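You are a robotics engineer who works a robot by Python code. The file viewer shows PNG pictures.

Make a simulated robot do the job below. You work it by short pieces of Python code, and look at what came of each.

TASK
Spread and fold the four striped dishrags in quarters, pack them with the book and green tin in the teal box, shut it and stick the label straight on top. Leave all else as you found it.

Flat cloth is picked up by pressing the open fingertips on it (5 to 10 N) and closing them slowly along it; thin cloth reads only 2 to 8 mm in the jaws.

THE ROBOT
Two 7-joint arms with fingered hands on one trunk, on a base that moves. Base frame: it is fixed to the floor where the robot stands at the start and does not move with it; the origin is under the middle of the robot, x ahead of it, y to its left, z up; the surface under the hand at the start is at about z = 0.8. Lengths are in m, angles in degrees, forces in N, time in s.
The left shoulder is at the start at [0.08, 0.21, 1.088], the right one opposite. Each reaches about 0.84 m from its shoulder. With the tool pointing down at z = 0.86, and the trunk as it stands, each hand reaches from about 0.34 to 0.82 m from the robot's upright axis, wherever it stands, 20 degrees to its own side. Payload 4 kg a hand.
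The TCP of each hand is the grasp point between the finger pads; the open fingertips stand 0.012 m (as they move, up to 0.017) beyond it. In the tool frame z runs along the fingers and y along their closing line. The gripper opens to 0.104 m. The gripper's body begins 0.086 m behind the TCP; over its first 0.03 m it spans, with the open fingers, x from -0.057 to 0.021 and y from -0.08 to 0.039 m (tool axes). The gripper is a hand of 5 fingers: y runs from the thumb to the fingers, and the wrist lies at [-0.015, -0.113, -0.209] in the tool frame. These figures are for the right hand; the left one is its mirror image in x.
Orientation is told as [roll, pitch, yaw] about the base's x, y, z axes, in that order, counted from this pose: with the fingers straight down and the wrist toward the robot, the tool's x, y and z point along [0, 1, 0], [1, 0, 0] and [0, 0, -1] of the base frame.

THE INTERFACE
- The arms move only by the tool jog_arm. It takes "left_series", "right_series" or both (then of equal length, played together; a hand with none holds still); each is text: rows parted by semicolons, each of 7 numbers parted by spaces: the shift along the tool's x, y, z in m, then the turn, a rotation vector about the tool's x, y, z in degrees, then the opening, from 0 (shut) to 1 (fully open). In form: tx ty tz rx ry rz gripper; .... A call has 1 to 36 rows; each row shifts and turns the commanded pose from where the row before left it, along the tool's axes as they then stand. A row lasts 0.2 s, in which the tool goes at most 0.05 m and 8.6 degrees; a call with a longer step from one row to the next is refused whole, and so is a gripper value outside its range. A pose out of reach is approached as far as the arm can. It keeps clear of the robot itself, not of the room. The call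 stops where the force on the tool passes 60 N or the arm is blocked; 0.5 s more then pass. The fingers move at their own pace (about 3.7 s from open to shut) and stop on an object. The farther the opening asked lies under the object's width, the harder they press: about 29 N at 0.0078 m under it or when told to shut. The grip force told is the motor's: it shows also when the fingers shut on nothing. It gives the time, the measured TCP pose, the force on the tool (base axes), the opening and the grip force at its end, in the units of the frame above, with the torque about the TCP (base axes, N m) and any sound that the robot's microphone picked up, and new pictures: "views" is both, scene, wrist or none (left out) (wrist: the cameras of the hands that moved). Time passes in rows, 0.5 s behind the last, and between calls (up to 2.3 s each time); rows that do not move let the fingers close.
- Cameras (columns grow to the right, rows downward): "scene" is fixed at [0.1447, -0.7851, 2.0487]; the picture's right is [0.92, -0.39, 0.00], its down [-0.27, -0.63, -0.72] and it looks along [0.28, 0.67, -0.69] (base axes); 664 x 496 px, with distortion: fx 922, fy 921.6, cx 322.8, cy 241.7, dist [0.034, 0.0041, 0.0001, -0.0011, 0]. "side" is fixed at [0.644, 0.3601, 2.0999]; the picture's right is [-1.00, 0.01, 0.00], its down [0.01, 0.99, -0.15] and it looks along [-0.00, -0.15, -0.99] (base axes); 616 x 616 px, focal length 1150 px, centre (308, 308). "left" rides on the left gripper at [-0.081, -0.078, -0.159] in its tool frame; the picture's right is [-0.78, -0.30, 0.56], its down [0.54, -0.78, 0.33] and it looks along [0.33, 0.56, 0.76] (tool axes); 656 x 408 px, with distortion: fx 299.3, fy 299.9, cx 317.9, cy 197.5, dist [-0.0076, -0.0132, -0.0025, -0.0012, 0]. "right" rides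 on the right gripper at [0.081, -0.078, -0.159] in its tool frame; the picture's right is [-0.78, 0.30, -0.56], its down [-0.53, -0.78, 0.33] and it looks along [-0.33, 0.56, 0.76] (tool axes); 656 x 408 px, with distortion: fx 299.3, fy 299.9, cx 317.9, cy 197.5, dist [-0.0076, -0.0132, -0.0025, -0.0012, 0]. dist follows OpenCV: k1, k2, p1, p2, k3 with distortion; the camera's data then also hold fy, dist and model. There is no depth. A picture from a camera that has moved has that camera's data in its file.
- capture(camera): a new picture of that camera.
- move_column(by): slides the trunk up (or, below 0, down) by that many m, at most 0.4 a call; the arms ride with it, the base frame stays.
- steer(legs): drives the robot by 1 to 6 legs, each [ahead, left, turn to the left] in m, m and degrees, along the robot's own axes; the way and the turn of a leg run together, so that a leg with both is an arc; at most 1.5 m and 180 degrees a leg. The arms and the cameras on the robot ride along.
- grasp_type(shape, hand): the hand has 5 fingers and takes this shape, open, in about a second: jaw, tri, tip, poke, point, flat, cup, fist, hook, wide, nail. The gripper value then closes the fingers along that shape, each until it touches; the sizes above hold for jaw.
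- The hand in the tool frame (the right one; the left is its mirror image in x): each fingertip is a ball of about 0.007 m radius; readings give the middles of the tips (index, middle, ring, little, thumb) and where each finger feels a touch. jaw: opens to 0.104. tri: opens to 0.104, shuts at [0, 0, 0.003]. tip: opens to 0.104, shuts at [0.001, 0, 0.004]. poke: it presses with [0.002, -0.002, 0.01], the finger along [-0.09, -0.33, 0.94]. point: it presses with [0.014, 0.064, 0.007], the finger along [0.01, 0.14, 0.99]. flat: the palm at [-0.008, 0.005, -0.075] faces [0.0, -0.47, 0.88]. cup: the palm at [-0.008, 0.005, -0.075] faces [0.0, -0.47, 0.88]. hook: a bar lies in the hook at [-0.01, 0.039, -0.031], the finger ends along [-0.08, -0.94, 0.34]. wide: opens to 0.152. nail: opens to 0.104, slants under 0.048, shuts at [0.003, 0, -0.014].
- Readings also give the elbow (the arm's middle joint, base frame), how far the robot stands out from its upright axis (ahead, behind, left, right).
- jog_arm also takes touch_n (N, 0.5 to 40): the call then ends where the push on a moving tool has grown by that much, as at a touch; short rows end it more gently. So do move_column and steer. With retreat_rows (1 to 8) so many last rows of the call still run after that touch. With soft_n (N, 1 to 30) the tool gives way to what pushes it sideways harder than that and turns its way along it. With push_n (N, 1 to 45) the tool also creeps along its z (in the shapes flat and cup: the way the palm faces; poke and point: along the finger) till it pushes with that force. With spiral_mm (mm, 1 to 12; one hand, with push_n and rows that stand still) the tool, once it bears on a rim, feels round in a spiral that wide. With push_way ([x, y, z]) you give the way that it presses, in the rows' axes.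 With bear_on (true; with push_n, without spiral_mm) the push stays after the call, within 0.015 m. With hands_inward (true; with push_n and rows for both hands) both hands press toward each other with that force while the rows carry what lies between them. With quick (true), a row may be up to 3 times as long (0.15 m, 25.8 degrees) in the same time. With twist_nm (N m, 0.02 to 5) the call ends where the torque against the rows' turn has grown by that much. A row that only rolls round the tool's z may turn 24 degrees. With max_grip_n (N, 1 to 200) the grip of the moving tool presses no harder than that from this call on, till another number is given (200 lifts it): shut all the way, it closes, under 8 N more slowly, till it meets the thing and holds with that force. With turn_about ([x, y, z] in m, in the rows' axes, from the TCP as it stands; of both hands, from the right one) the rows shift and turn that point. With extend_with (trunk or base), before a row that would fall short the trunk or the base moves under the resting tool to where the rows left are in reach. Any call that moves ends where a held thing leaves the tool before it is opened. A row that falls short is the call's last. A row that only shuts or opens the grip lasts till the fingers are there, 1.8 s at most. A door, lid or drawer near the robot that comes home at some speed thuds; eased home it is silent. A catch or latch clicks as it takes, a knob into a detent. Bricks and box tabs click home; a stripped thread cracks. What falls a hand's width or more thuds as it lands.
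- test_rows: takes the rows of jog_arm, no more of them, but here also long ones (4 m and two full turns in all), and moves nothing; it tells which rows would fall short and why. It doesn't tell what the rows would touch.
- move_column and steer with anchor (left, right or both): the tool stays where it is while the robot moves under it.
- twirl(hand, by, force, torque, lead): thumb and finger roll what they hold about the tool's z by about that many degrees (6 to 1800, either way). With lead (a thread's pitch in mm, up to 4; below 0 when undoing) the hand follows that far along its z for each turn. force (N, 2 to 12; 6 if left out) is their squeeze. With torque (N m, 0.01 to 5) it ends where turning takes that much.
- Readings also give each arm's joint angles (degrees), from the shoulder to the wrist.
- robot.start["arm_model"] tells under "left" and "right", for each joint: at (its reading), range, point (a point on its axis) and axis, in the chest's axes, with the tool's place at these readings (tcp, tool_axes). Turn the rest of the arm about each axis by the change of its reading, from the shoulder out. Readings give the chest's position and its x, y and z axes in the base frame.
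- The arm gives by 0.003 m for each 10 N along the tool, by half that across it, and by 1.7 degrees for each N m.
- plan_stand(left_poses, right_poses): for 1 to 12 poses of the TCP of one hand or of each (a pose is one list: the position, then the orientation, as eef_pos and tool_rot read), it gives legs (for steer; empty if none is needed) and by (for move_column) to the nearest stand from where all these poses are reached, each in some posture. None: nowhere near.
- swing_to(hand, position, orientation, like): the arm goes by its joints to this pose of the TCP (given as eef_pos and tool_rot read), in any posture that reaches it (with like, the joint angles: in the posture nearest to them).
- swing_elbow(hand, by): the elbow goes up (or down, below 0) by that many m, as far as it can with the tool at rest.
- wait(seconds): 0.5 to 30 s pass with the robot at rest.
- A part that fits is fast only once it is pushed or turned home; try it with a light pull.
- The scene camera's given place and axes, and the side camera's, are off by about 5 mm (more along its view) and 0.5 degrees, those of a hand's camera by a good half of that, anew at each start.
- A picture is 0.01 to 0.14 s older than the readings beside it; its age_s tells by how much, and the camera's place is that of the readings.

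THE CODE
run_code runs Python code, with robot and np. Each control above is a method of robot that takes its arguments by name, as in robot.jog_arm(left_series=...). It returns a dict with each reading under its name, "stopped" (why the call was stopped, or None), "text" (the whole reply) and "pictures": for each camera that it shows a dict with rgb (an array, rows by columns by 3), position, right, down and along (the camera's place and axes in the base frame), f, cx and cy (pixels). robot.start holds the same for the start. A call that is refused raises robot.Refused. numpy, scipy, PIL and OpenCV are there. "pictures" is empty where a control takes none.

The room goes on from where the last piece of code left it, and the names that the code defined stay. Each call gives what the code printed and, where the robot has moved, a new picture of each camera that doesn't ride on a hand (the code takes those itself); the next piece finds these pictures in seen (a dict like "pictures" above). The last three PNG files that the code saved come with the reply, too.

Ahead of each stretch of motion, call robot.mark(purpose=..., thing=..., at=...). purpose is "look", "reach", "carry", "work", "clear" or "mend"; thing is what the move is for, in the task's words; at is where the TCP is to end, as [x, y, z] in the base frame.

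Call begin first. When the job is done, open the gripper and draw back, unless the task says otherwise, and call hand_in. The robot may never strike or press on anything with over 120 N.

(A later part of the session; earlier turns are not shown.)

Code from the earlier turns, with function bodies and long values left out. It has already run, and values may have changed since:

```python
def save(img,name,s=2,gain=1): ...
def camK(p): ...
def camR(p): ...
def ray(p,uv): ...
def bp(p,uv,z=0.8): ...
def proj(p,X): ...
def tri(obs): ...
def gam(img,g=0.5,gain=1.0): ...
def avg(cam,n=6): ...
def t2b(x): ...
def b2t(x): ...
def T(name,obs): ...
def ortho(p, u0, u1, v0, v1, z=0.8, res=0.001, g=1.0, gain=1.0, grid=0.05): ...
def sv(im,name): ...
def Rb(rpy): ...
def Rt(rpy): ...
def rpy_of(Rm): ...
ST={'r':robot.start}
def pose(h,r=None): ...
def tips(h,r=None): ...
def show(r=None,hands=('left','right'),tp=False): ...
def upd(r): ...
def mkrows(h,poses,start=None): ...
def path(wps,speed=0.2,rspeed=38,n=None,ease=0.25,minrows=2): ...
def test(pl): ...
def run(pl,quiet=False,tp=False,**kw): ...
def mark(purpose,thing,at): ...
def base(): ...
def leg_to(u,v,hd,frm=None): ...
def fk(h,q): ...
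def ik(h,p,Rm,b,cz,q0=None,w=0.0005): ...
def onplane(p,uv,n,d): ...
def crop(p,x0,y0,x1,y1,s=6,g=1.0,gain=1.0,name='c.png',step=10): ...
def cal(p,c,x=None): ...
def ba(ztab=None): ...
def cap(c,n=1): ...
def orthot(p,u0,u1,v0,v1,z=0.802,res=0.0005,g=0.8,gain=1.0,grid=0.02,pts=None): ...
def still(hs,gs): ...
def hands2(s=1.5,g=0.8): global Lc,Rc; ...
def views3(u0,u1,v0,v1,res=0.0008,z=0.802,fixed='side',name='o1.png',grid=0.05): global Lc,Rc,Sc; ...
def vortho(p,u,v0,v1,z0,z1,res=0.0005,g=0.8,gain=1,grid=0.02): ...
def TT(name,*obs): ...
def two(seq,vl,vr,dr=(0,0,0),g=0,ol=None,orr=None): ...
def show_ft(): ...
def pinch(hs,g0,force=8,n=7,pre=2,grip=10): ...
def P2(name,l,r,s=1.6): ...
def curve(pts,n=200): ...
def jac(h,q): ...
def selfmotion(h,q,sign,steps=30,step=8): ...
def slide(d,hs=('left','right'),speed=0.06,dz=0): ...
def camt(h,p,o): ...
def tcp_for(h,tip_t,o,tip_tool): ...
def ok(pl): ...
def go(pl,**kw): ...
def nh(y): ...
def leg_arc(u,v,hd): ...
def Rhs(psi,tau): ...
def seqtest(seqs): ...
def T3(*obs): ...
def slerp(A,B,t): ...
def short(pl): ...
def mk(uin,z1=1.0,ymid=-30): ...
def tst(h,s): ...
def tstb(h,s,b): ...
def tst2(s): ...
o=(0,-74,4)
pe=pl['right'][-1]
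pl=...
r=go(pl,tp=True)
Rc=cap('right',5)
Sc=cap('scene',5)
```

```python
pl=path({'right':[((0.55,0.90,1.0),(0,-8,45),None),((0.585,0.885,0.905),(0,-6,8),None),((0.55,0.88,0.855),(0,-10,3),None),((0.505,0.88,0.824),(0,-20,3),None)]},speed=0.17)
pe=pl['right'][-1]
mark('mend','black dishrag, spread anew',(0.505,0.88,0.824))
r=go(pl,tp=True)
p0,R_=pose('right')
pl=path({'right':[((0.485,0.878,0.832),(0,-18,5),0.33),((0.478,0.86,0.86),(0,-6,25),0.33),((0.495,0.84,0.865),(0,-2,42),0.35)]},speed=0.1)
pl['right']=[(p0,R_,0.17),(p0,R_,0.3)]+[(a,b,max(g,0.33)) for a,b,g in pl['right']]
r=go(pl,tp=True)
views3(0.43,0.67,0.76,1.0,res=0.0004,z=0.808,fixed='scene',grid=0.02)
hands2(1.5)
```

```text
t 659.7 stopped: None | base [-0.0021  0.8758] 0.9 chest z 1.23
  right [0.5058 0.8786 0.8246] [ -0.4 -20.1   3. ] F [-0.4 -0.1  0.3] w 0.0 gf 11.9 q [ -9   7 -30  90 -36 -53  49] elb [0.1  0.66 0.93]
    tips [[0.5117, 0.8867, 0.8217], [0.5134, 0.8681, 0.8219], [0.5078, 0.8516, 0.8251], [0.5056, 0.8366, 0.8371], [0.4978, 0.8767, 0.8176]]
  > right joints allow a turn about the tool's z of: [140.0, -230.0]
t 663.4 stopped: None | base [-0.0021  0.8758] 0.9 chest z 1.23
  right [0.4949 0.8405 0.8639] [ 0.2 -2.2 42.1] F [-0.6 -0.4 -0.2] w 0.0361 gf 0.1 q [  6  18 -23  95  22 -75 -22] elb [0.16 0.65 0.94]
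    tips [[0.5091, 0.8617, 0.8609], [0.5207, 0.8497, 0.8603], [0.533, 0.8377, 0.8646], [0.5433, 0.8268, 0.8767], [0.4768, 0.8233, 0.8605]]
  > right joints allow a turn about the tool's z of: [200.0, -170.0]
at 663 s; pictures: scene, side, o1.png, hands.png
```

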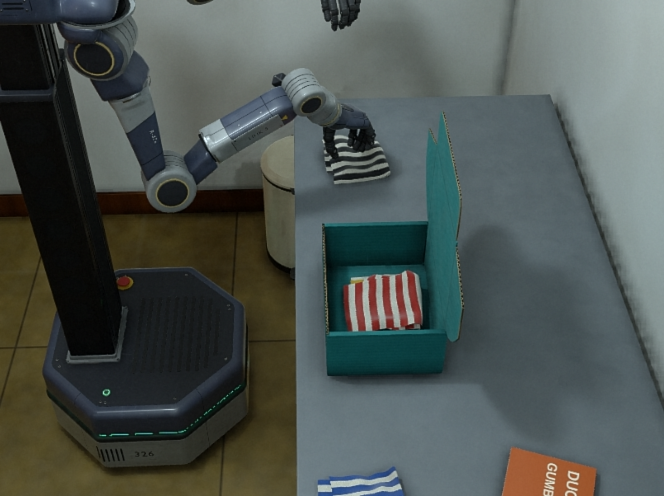

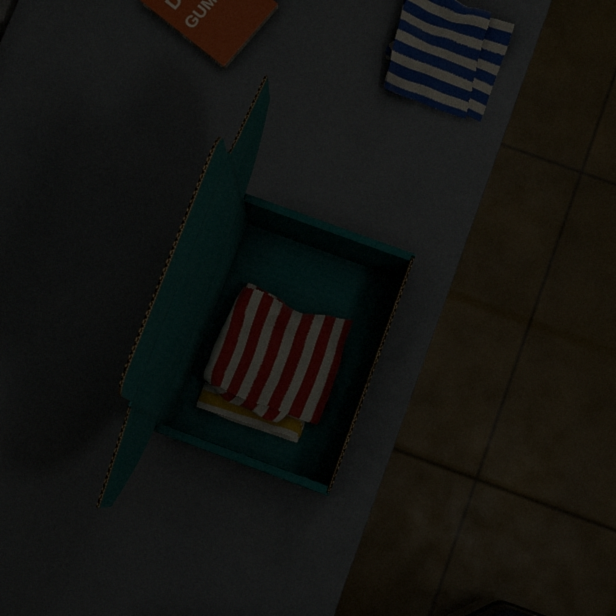

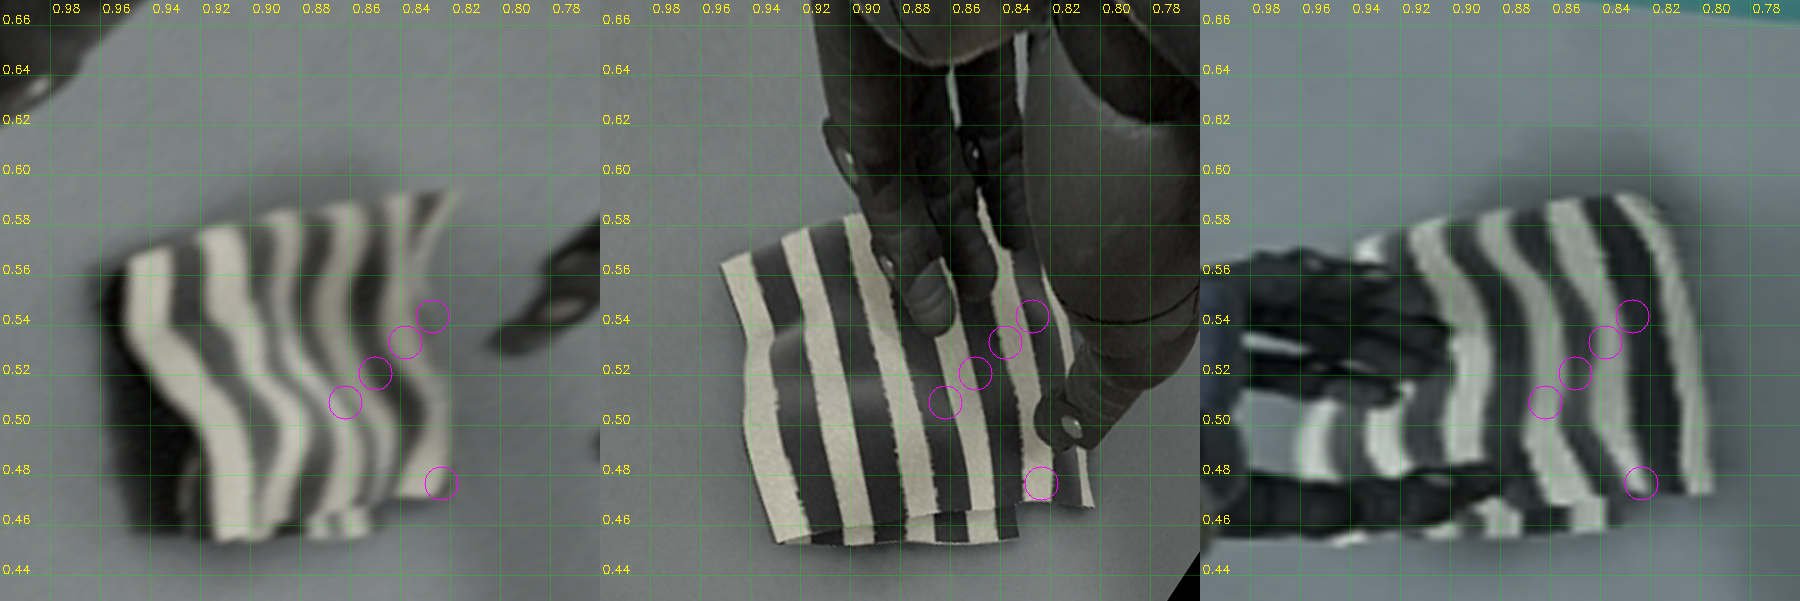

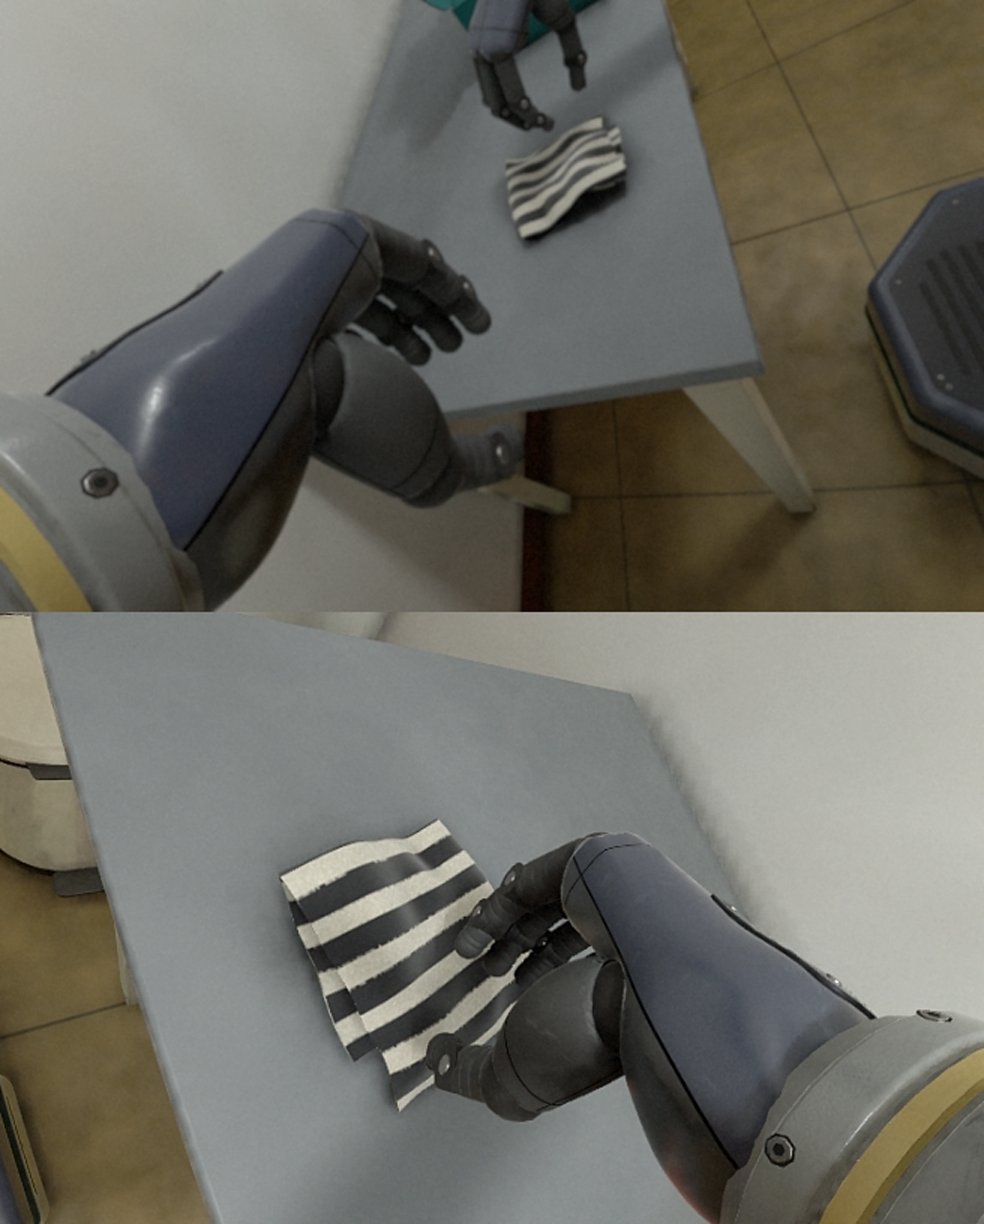

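```python
mark('mend','black dishrag, spread anew by a corner',(0.501,0.832,0.814))
r=go(path({'right':[((0.501,0.832,0.835),(0,-2,44),0.35),((0.501,0.832,0.8155),(0,-2,45),0.35)]},speed=0.1),tp=True)
r=pinch(['right'],0.35,force=7,n=6,grip=10)
print(r['right_fingertips'])
if r['right_grip_force']>3:
    p=pose('right')[0]
    r=go(path({'right':[(p+[0,0,0.02],None,None),(p+[0.005,0.01,0.075],None,None)]},speed=0.08),tp=True)
hands2(1.5)
```

```text
t 664.6 stopped: None | base [-0.0021  0.8758] 0.9 chest z 1.23
  right [0.5008 0.831  0.8159] [ 0.  -1.9 44.8] F [-1.2  0.4  0.9] w 0.0361 gf 0.0 q [  8  16 -22  87  25 -68 -30] elb [0.15 0.65 0.94]
    tips [[0.5139, 0.8528, 0.8127], [0.5261, 0.8414, 0.8122], [0.5389, 0.83, 0.8166], [0.5497, 0.8197, 0.8287], [0.4834, 0.8129, 0.8127]]
  > right joints allow a turn about the tool's z of: [190.0, -150.0]
t 667.2 stopped: None | base [-0.0021  0.8758] 0.9 chest z 1.23
  right [0.5024 0.8326 0.8134] [-0.1 -2.3 44.8] F [-0.1  1.6  6.7] w 0.0151 gf 10.1 q [  8  16 -22  87  26 -67 -31] elb [0.15 0.65 0.94]
    tips [[0.5054, 0.844, 0.8109], [0.5194, 0.8334, 0.8111], [0.5285, 0.8194, 0.8141], [0.5404, 0.811, 0.8268], [0.4988, 0.8305, 0.813]]
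  > left_mean force: [-0.7, 1.22, 0.73]
  > right_mean force: [-0.1, 1.33, 5.45]
  > right joints allow a turn about the tool's z of: [190.0, -150.0]
[[0.006, 0.0101, 0.0029], [-0.0114, 0.0126, 0.0028], [-0.0277, 0.0093, -0.0003], [-0.0421, 0.0123, -0.0128], [0.0011, -0.004, 0.0002]]
t 669.2 stopped: None | base [-0.0021  0.8758] 0.9 chest z 1.23
  right [0.5065 0.8423 0.884 ] [-0.1 -1.6 44.8] F [-1.2 -0.  -1.7] w 0.0042 gf 10.2 q [  5  23 -22  93  25 -79 -23] elb [0.18 0.65 0.95]
    tips [[0.5092, 0.8531, 0.8804], [0.5194, 0.8394, 0.881], [0.5279, 0.8255, 0.8848], [0.5413, 0.8151, 0.8955], [0.5039, 0.8416, 0.8823]]
  > right joints allow a turn about the tool's z of: [200.0, -160.0]
  off goal right [-0.0009 -0.0002 -0.0044]
at 669 s; pictures: scene, side, hands.png
```

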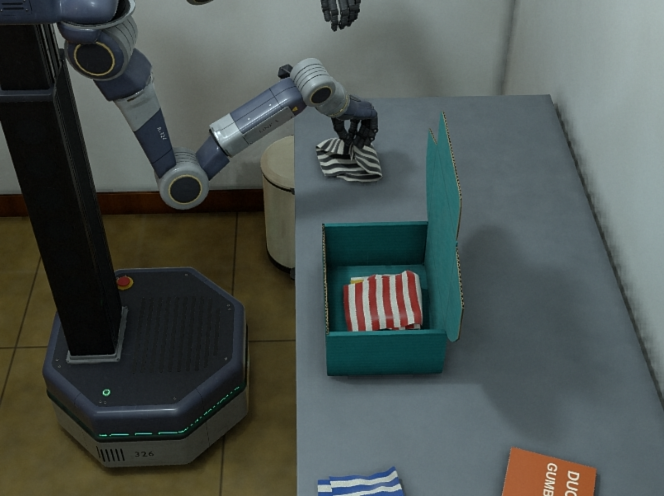

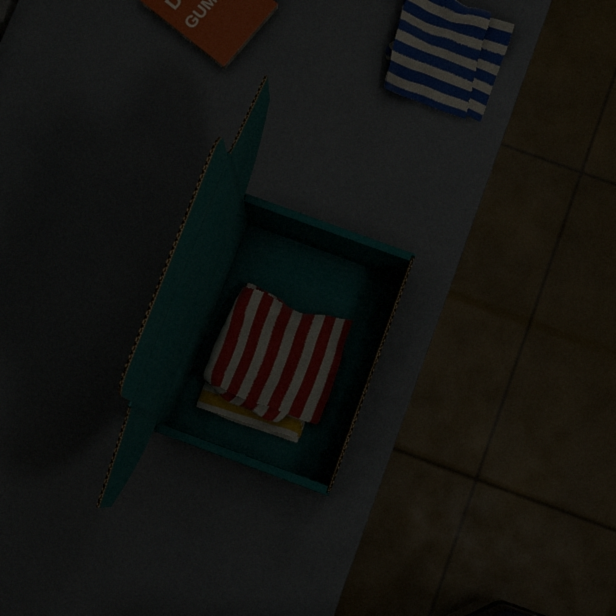

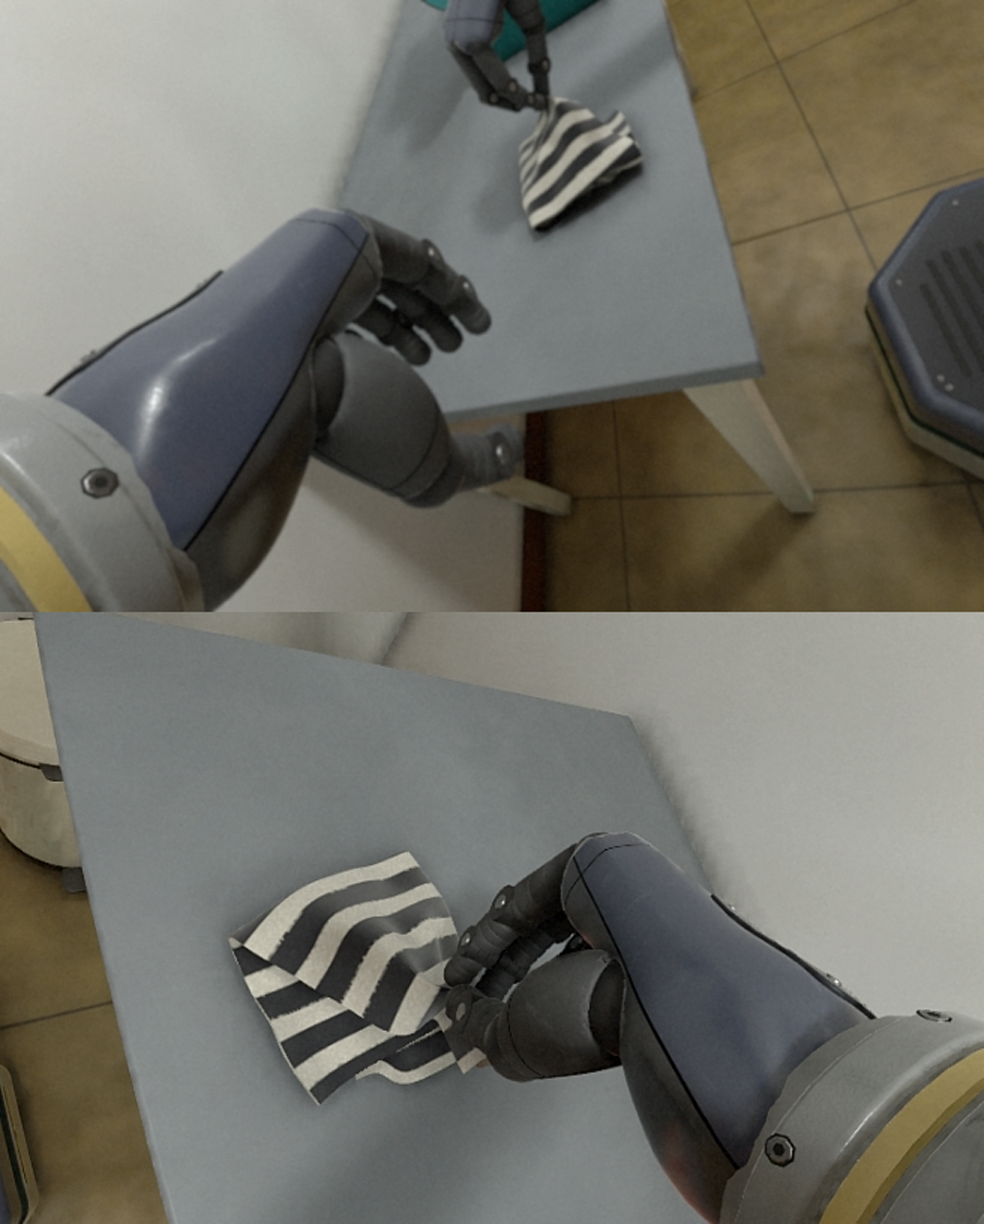

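```python
pl=path({'right':[((0.55,0.89,1.0),(0,-8,45),None),((0.63,0.96,1.135),(0,-18,45),None)]},speed=0.16)
print(short(pl))
mark('mend','black dishrag, spread anew by a corner',(0.63,0.96,1.135))
r=go(pl,tp=True)
hands2(1.5)
Sc=cap('scene',4); crop(Sc,330,0,480,150,s=6,g=0.7,name='c2.png');
```

```text
every row is in reach
t 672.3 stopped: None | base [-0.0021  0.8758] 0.9 chest z 1.23
  right [0.6285 0.9597 1.1356] [  0.2 -18.4  44.8] F [ 0.  -0.6 -1.6] w 0.0045 gf 9.7 q [ -9  64 -16  71  31 -78 -10] elb [0.34 0.71 1.08]
    tips [[0.6316, 0.9709, 1.1349], [0.6419, 0.9571, 1.1347], [0.6496, 0.9426, 1.1372], [0.6608, 0.93, 1.148], [0.6264, 0.9593, 1.1333]]
  > right joints allow a turn about the tool's z of: [120.0, -70.0]
at 674 s; pictures: scene, side, hands.png, c2.png
```

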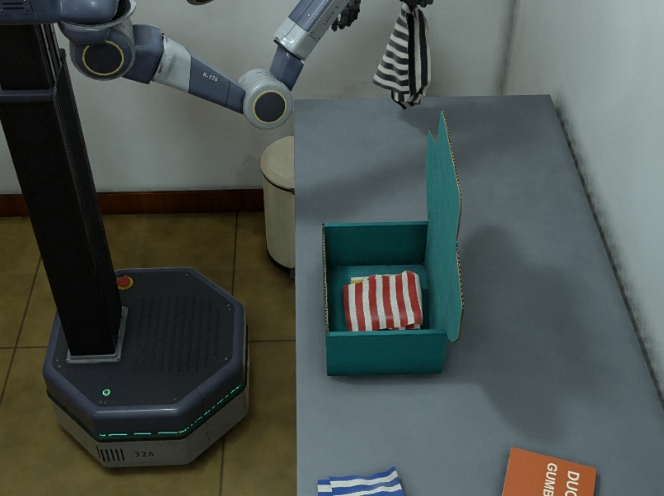

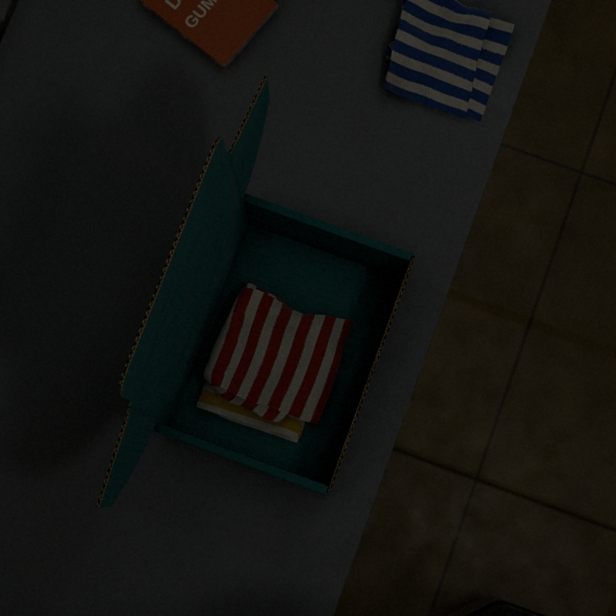

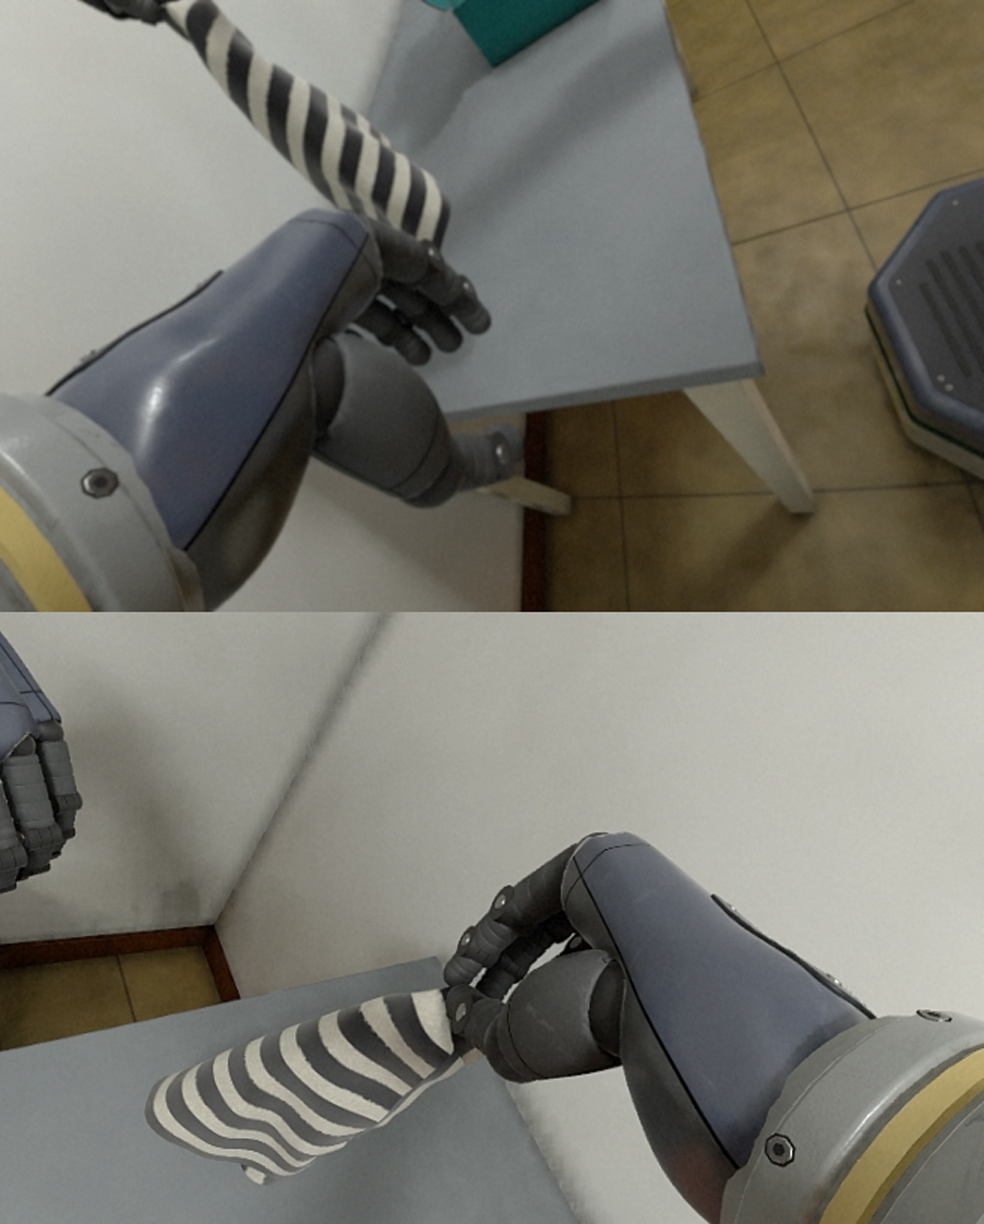

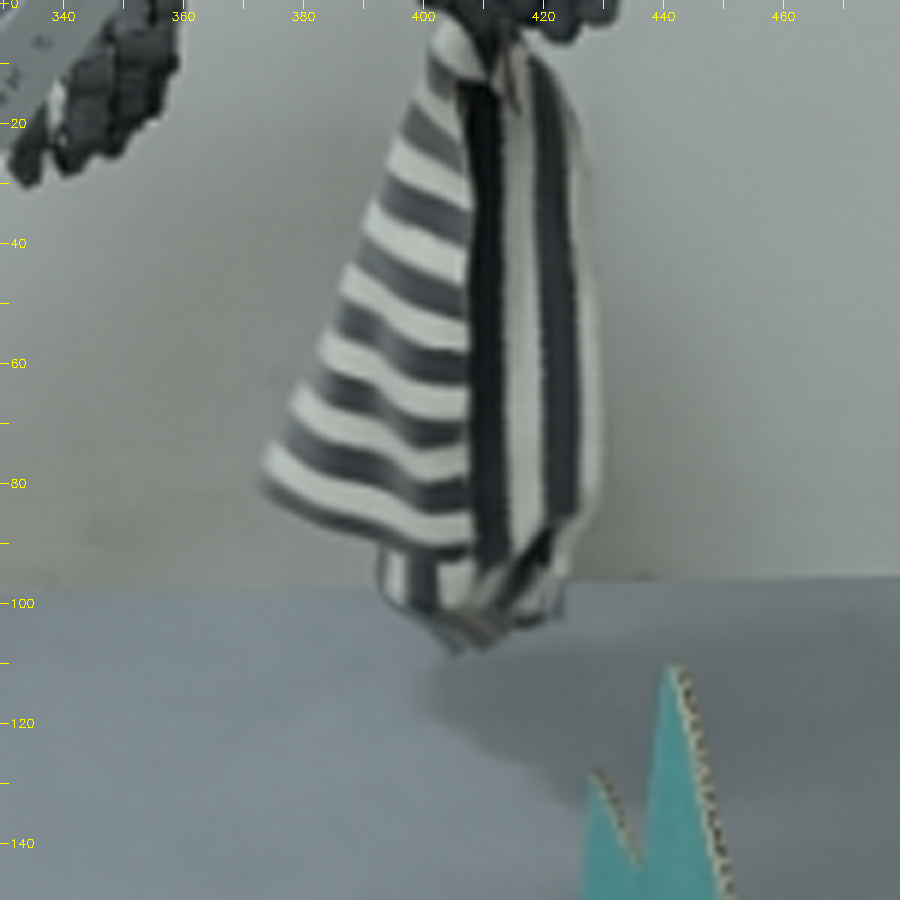

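```python
pl=path({'right':[((0.53,0.99,1.125),(0,-14,0),None),((0.485,1.005,1.09),(0,-8,-38),None),((0.53,0.94,0.98),(0,-2,-48),None),((0.60,0.845,0.885),(0,0,-50),None),((0.625,0.81,0.855),(0,0,-50),None)],
         'left':[((0.48,1.18,0.96),None,0.35),((0.47,1.19,0.95),None,0.35),((0.46,1.15,0.94),(0,-6,-50),0.35),((0.465,1.08,0.91),(0,-3,-28),0.35),((0.47,1.03,0.89),(0,-2,-12),0.35)]},speed=0.16)
print(len(pl['left']),short(pl))
print(min(np.linalg.norm(camt('left',a[0],a[1])-camt('right',b[0],b[1])) for a,b in zip(pl['left'],pl['right'])))
def segd(a0,a1,b0,b1):
    A=np.linspace(a0,a1,12);B=np.linspace(b0,b1,12); return np.min(np.linalg.norm(A[:,None]-B[None],axis=2))
def hand_pts(h,p,R):
    s=1 if h=='right' else -1
    L=np.array([[0,0,0],[-0.03*s,0.02,-0.06],[-0.015*s,-0.03,-0.11],[-0.015*s,-0.07,-0.16],[-0.015*s,-0.113,-0.209],[0.081*s,-0.078,-0.159]])
    return p+L@R.T
def hclear(pl):
    return [round(float(np.min(np.linalg.norm(hand_pts('left',a[0],a[1])[:,None]-hand_pts('right',b[0],b[1])[None],axis=2))),2) for a,b in zip(pl['left'],pl['right'])]
print(hclear(pl))
```

```text
30 every row is in reach
0.21719415636376282
[0.26, 0.26, 0.25, 0.25, 0.24, 0.23, 0.23, 0.22, 0.22, 0.22, 0.21, 0.21, 0.21, 0.21, 0.2, 0.2, 0.19, 0.19, 0.18, 0.17, 0.17, 0.18, 0.18, 0.19, 0.2, 0.2, 0.2, 0.2, 0.19, 0.19]
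at 675 s; pictures: scene, side
```

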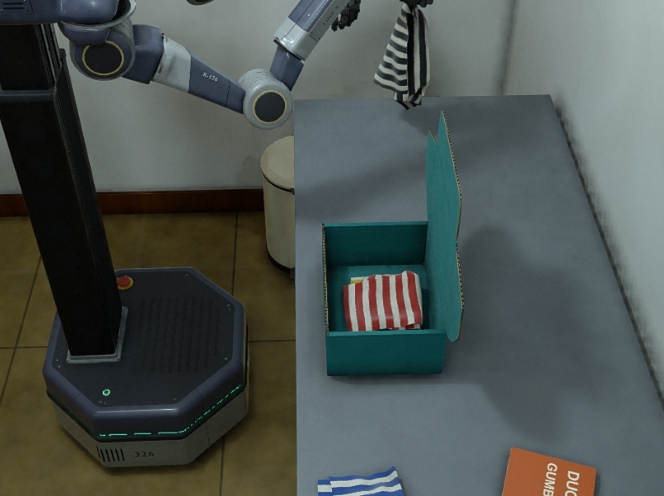

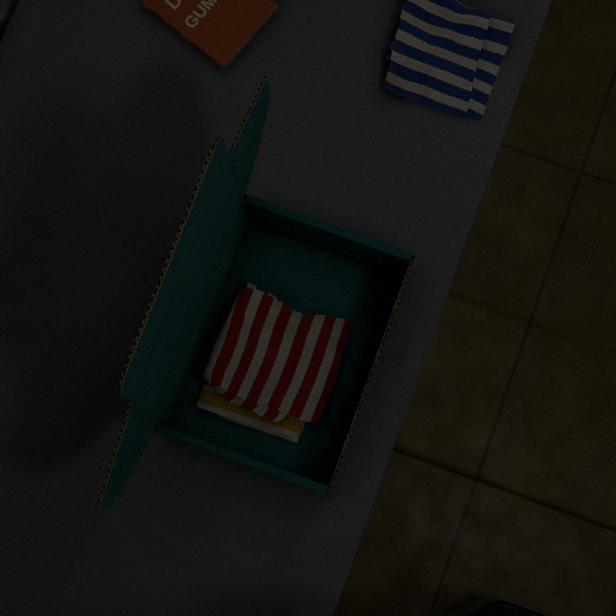

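```python
pl=path({'right':[((0.53,0.99,1.125),(0,-14,0),None),((0.485,1.005,1.09),(0,-8,-38),None),((0.53,0.94,0.98),(0,-2,-48),None),((0.59,0.84,0.885),(0,0,-40),None),((0.61,0.79,0.855),(0,0,-20),None)],
         'left':[((0.48,1.18,0.96),None,0.35),((0.47,1.19,0.95),None,0.35),((0.46,1.15,0.94),(0,-6,-50),0.35),((0.465,1.08,0.91),(0,-3,-32),0.35),((0.475,1.02,0.89),(0,-2,-20),0.35)]},speed=0.17)
mark('mend','black dishrag, spread anew',(0.61,0.79,0.855))
r=go(pl,tp=True)
views3(0.40,0.72,0.74,1.06,res=0.00055,z=0.806,fixed='scene',grid=0.02)
hands2(1.5)
```

```text
t 682.5 stopped: None | base [-0.0021  0.8758] 0.9 chest z 1.2303
  right [0.6118 0.7886 0.856 ] [ -0.3  -0.2 -20.1] F [ 1.1  0.5 -0.4] w 0.0045 gf 10.1 q [-35  37  28  70 -35 -70  30] elb [0.21 0.77 0.98]
    tips [[0.6227, 0.7908, 0.8521], [0.6146, 0.7757, 0.8529], [0.6056, 0.7621, 0.8569], [0.6022, 0.7456, 0.8675], [0.6088, 0.7895, 0.8551]]
  left [0.4756 1.0204 0.8891] [  0.1  -2.  -19.9] F [-0.3  1.1  0.6] w 0.0372 gf 0.1 q [ 46  19 -59 108  19 -78  -1] elb [0.12 1.17 0.94]
    tips [[0.4973, 1.0067, 0.8862], [0.5029, 1.023, 0.8864], [0.5097, 1.0367, 0.8897], [0.5158, 1.051, 0.9016], [0.4509, 1.0285, 0.885]]
  > left joints allow a turn about the tool's z of: [200.0, -80.0]
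  > right joints allow a turn about the tool's z of: [70.0, -120.0]
  off goal right [ 0.0018 -0.0014  0.001 ]
at 683 s; pictures: scene, side, o1.png, hands.png
```

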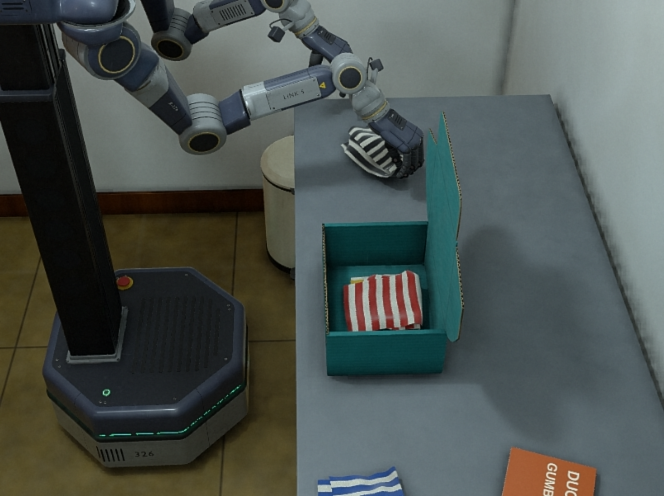

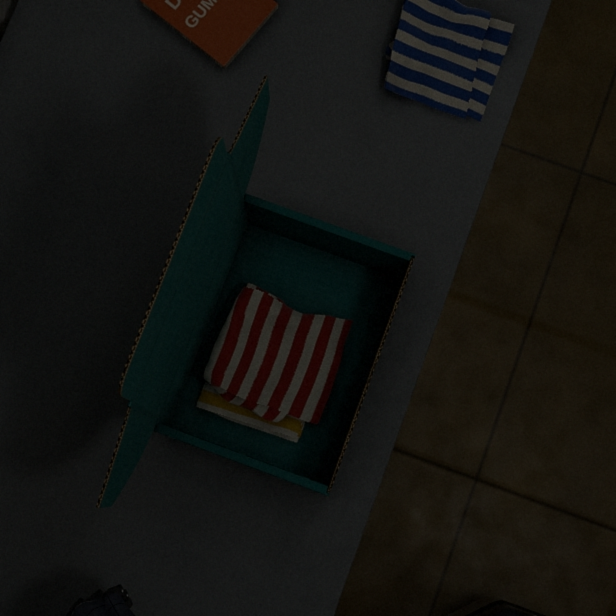

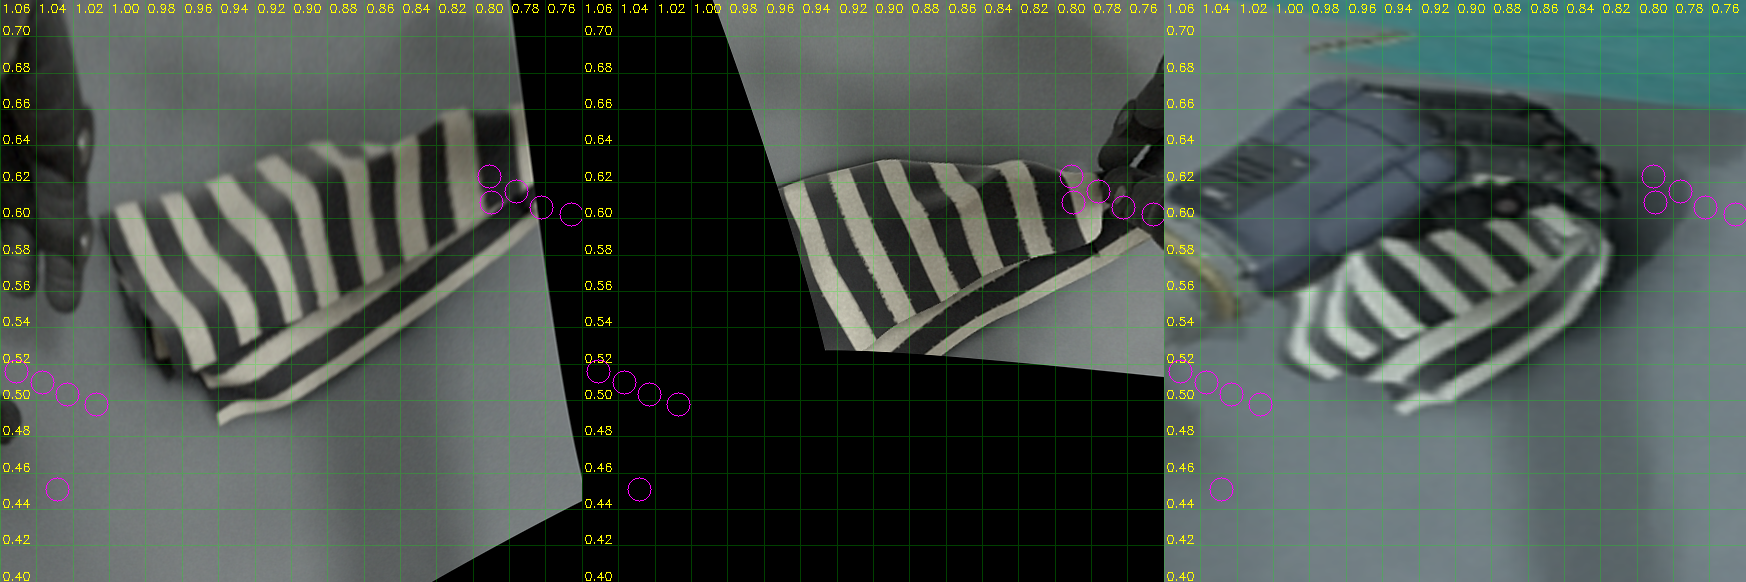

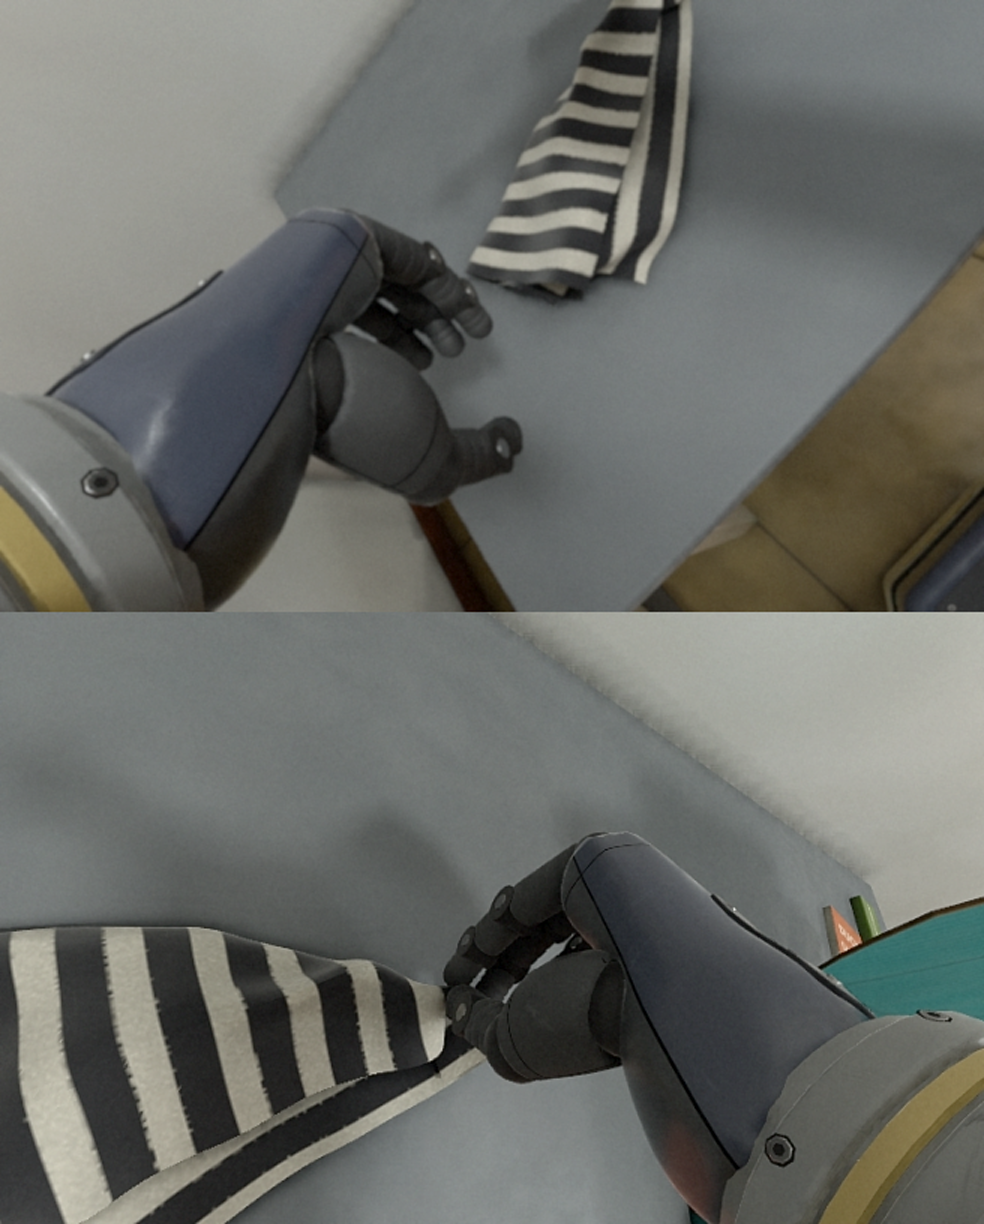

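```python
Lc=cap('left',3);Sc=cap('scene',4)
a=crop(Lc,300,100,470,220,s=6,g=0.6,name=None); b=crop(Sc,335,115,415,187,s=10,g=0.6,name=None)
sv(np.hstack([a,b]),'c.png')
```

```text
at 683 s; pictures: c.png
```

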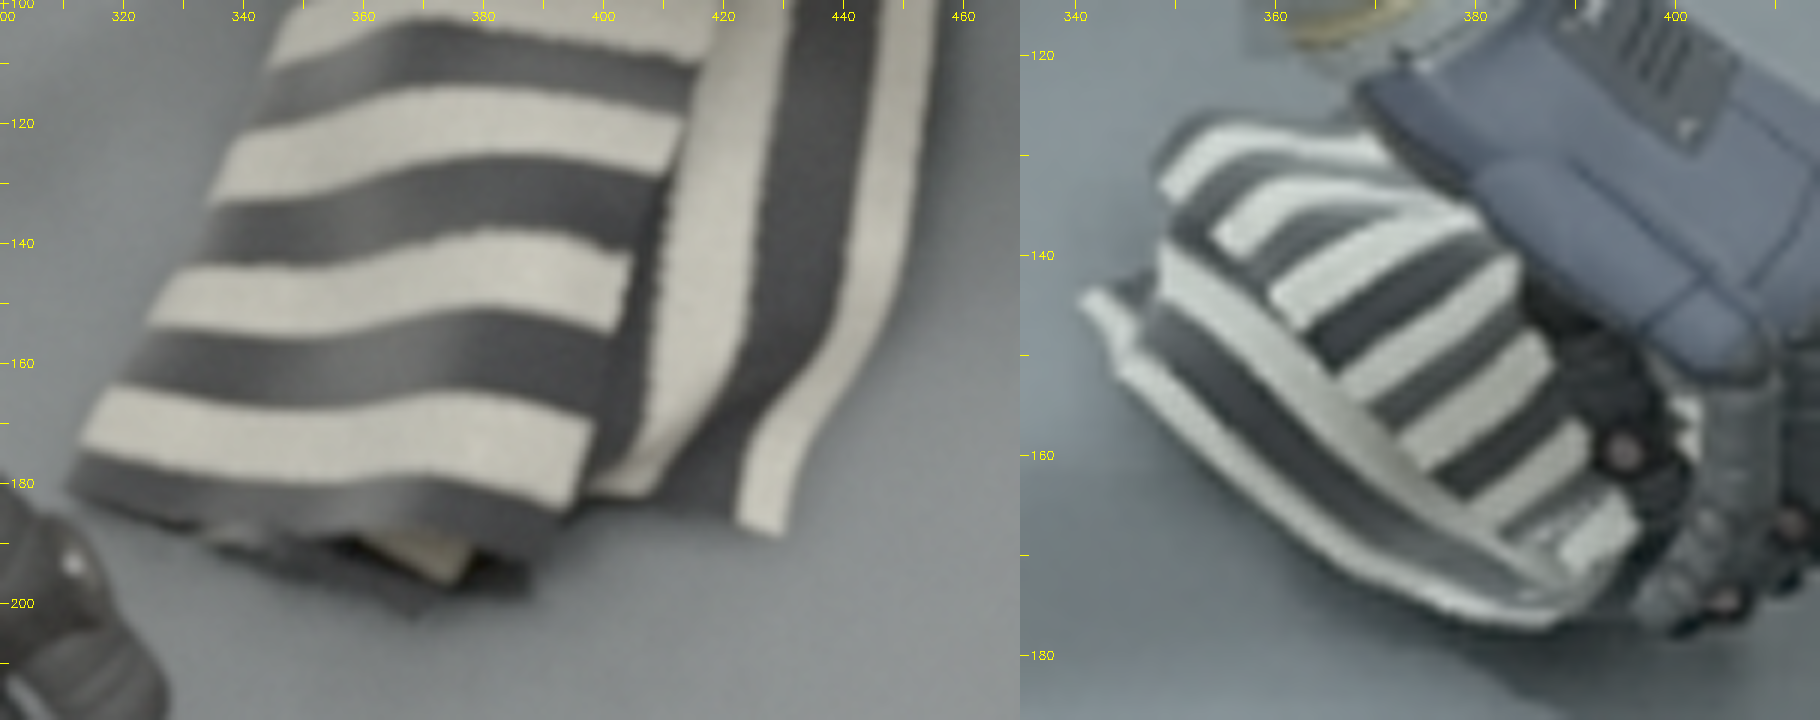

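```python
c=TT('corner',(Lc,(390,192)),(Sc,(347.6,131)))
a=TT('hem pt',(Lc,(410,128.5)),(Sc,(359.5,144)))
b=TT('white1 hem',(Lc,(398,170)),(Sc,(349.5,135)))
d=np.array([np.cos(np.radians(-20)),np.sin(np.radians(-20)),0])
T=c+0.041*d; T[2]=0.818; print(T)
pl=path({'left':[((T[0]-0.02,T[1]+0.02,0.868),(0,-2,-22),0.33),((T[0],T[1],0.845),(0,-2,-22),0.33),(T,(0,-2,-22),0.33)]},speed=0.1)
print(short(pl),camt('left',T,(0,-2,-22)),b2t(ST['r']['right_elbow']))
```

```text
corner [0.5085 0.9623 0.8163] [[-1.2, -0.5], [-0.4, 0.3]]
hem pt [0.5317 0.9078 0.8219] [[-1.1, -0.4], [-0.4, 0.3]]
white1 hem [0.5127 0.9432 0.8206] [[0.1, 0.0], [0.0, -0.0]]
[0.547  0.9483 0.818 ]
every row is in reach [0.4393 0.9045 0.9742] [0.2114 0.7736 0.981 ]
at 683 s; pictures: scene, side
```

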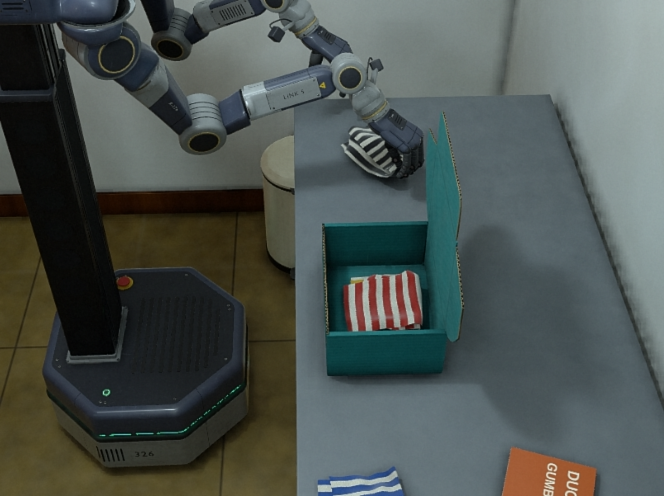

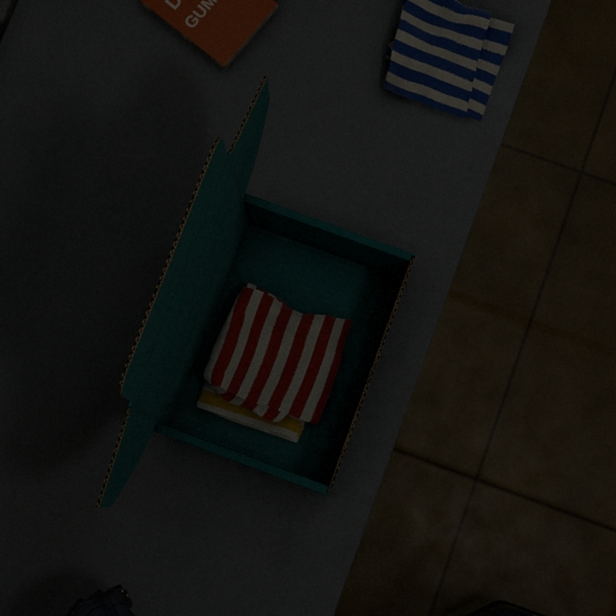

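```python
mark('mend','black dishrag, second corner',T)
r=go(pl,tp=True)
r=pinch(['left'],0.33,force=5.5,n=6,grip=10)
print(r['left_fingertips'])
if r['left_grip_force']>3:
    p=pose('left')[0]
    r=go(path({'left':[(p+[0,0,0.02],None,None),(p+[-0.003,0.008,0.07],None,None)]},speed=0.08),tp=True)
hands2(1.5)
Sc=cap('scene',4); crop(Sc,320,90,440,200,s=8,g=0.7,name='c2.png');
```

```text
t 684.9 stopped: None | base [-0.0021  0.8758] 0.9 chest z 1.2304
  left [0.5467 0.9484 0.818 ] [  0.2  -2.2 -22. ] F [-0.1  0.8  1.2] w 0.0356 gf 0.1 q [ 26  30 -59  82  18 -59  11] elb [0.19 1.17 0.96]
    tips [[0.5667, 0.9337, 0.8151], [0.5737, 0.9498, 0.8155], [0.5803, 0.9648, 0.8189], [0.5867, 0.9787, 0.8316], [0.5234, 0.9574, 0.8141]]
  > left joints allow a turn about the tool's z of: [110.0, -70.0]
t 688.9 stopped: None | base [-0.0021  0.8758] 0.9 chest z 1.2304
  left [0.5475 0.9479 0.8129] [  0.2  -2.4 -22. ] F [-0.2  0.2  6.2] w 0.0126 gf 9.7 q [ 26  29 -59  81  18 -58  11] elb [0.19 1.17 0.96]
    tips [[0.5566, 0.9378, 0.8101], [0.5623, 0.9541, 0.8106], [0.5656, 0.9693, 0.8133], [0.5727, 0.9845, 0.8252], [0.5422, 0.949, 0.8127]]
  > left_mean force: [-0.29, 0.9, 4.2]
  > right_mean force: [1.08, -0.25, -0.58]
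  > left joints allow a turn about the tool's z of: [110.0, -70.0]
[[-0.006, 0.0121, 0.0033], [0.0113, 0.0113, 0.0028], [0.0266, 0.0088, 0.0001], [0.0434, 0.0102, -0.0117], [-0.001, -0.0053, 0.0]]
t 690.6 stopped: None | base [-0.0021  0.8758] 0.9 chest z 1.2304
  left [0.5447 0.9562 0.881 ] [  0.2  -2.2 -21.9] F [-1.   1.2  1.4] w 0.0087 gf 10.3 q [ 26  34 -56  90  21 -70  12] elb [0.21 1.18 0.98]
    tips [[0.5525, 0.9463, 0.8781], [0.5595, 0.9623, 0.8784], [0.5616, 0.9799, 0.8814], [0.5694, 0.9933, 0.8931], [0.5408, 0.9573, 0.8795]]
  > left joints allow a turn about the tool's z of: [140.0, -70.0]
at 691 s; pictures: scene, side, hands.png, c2.png
```

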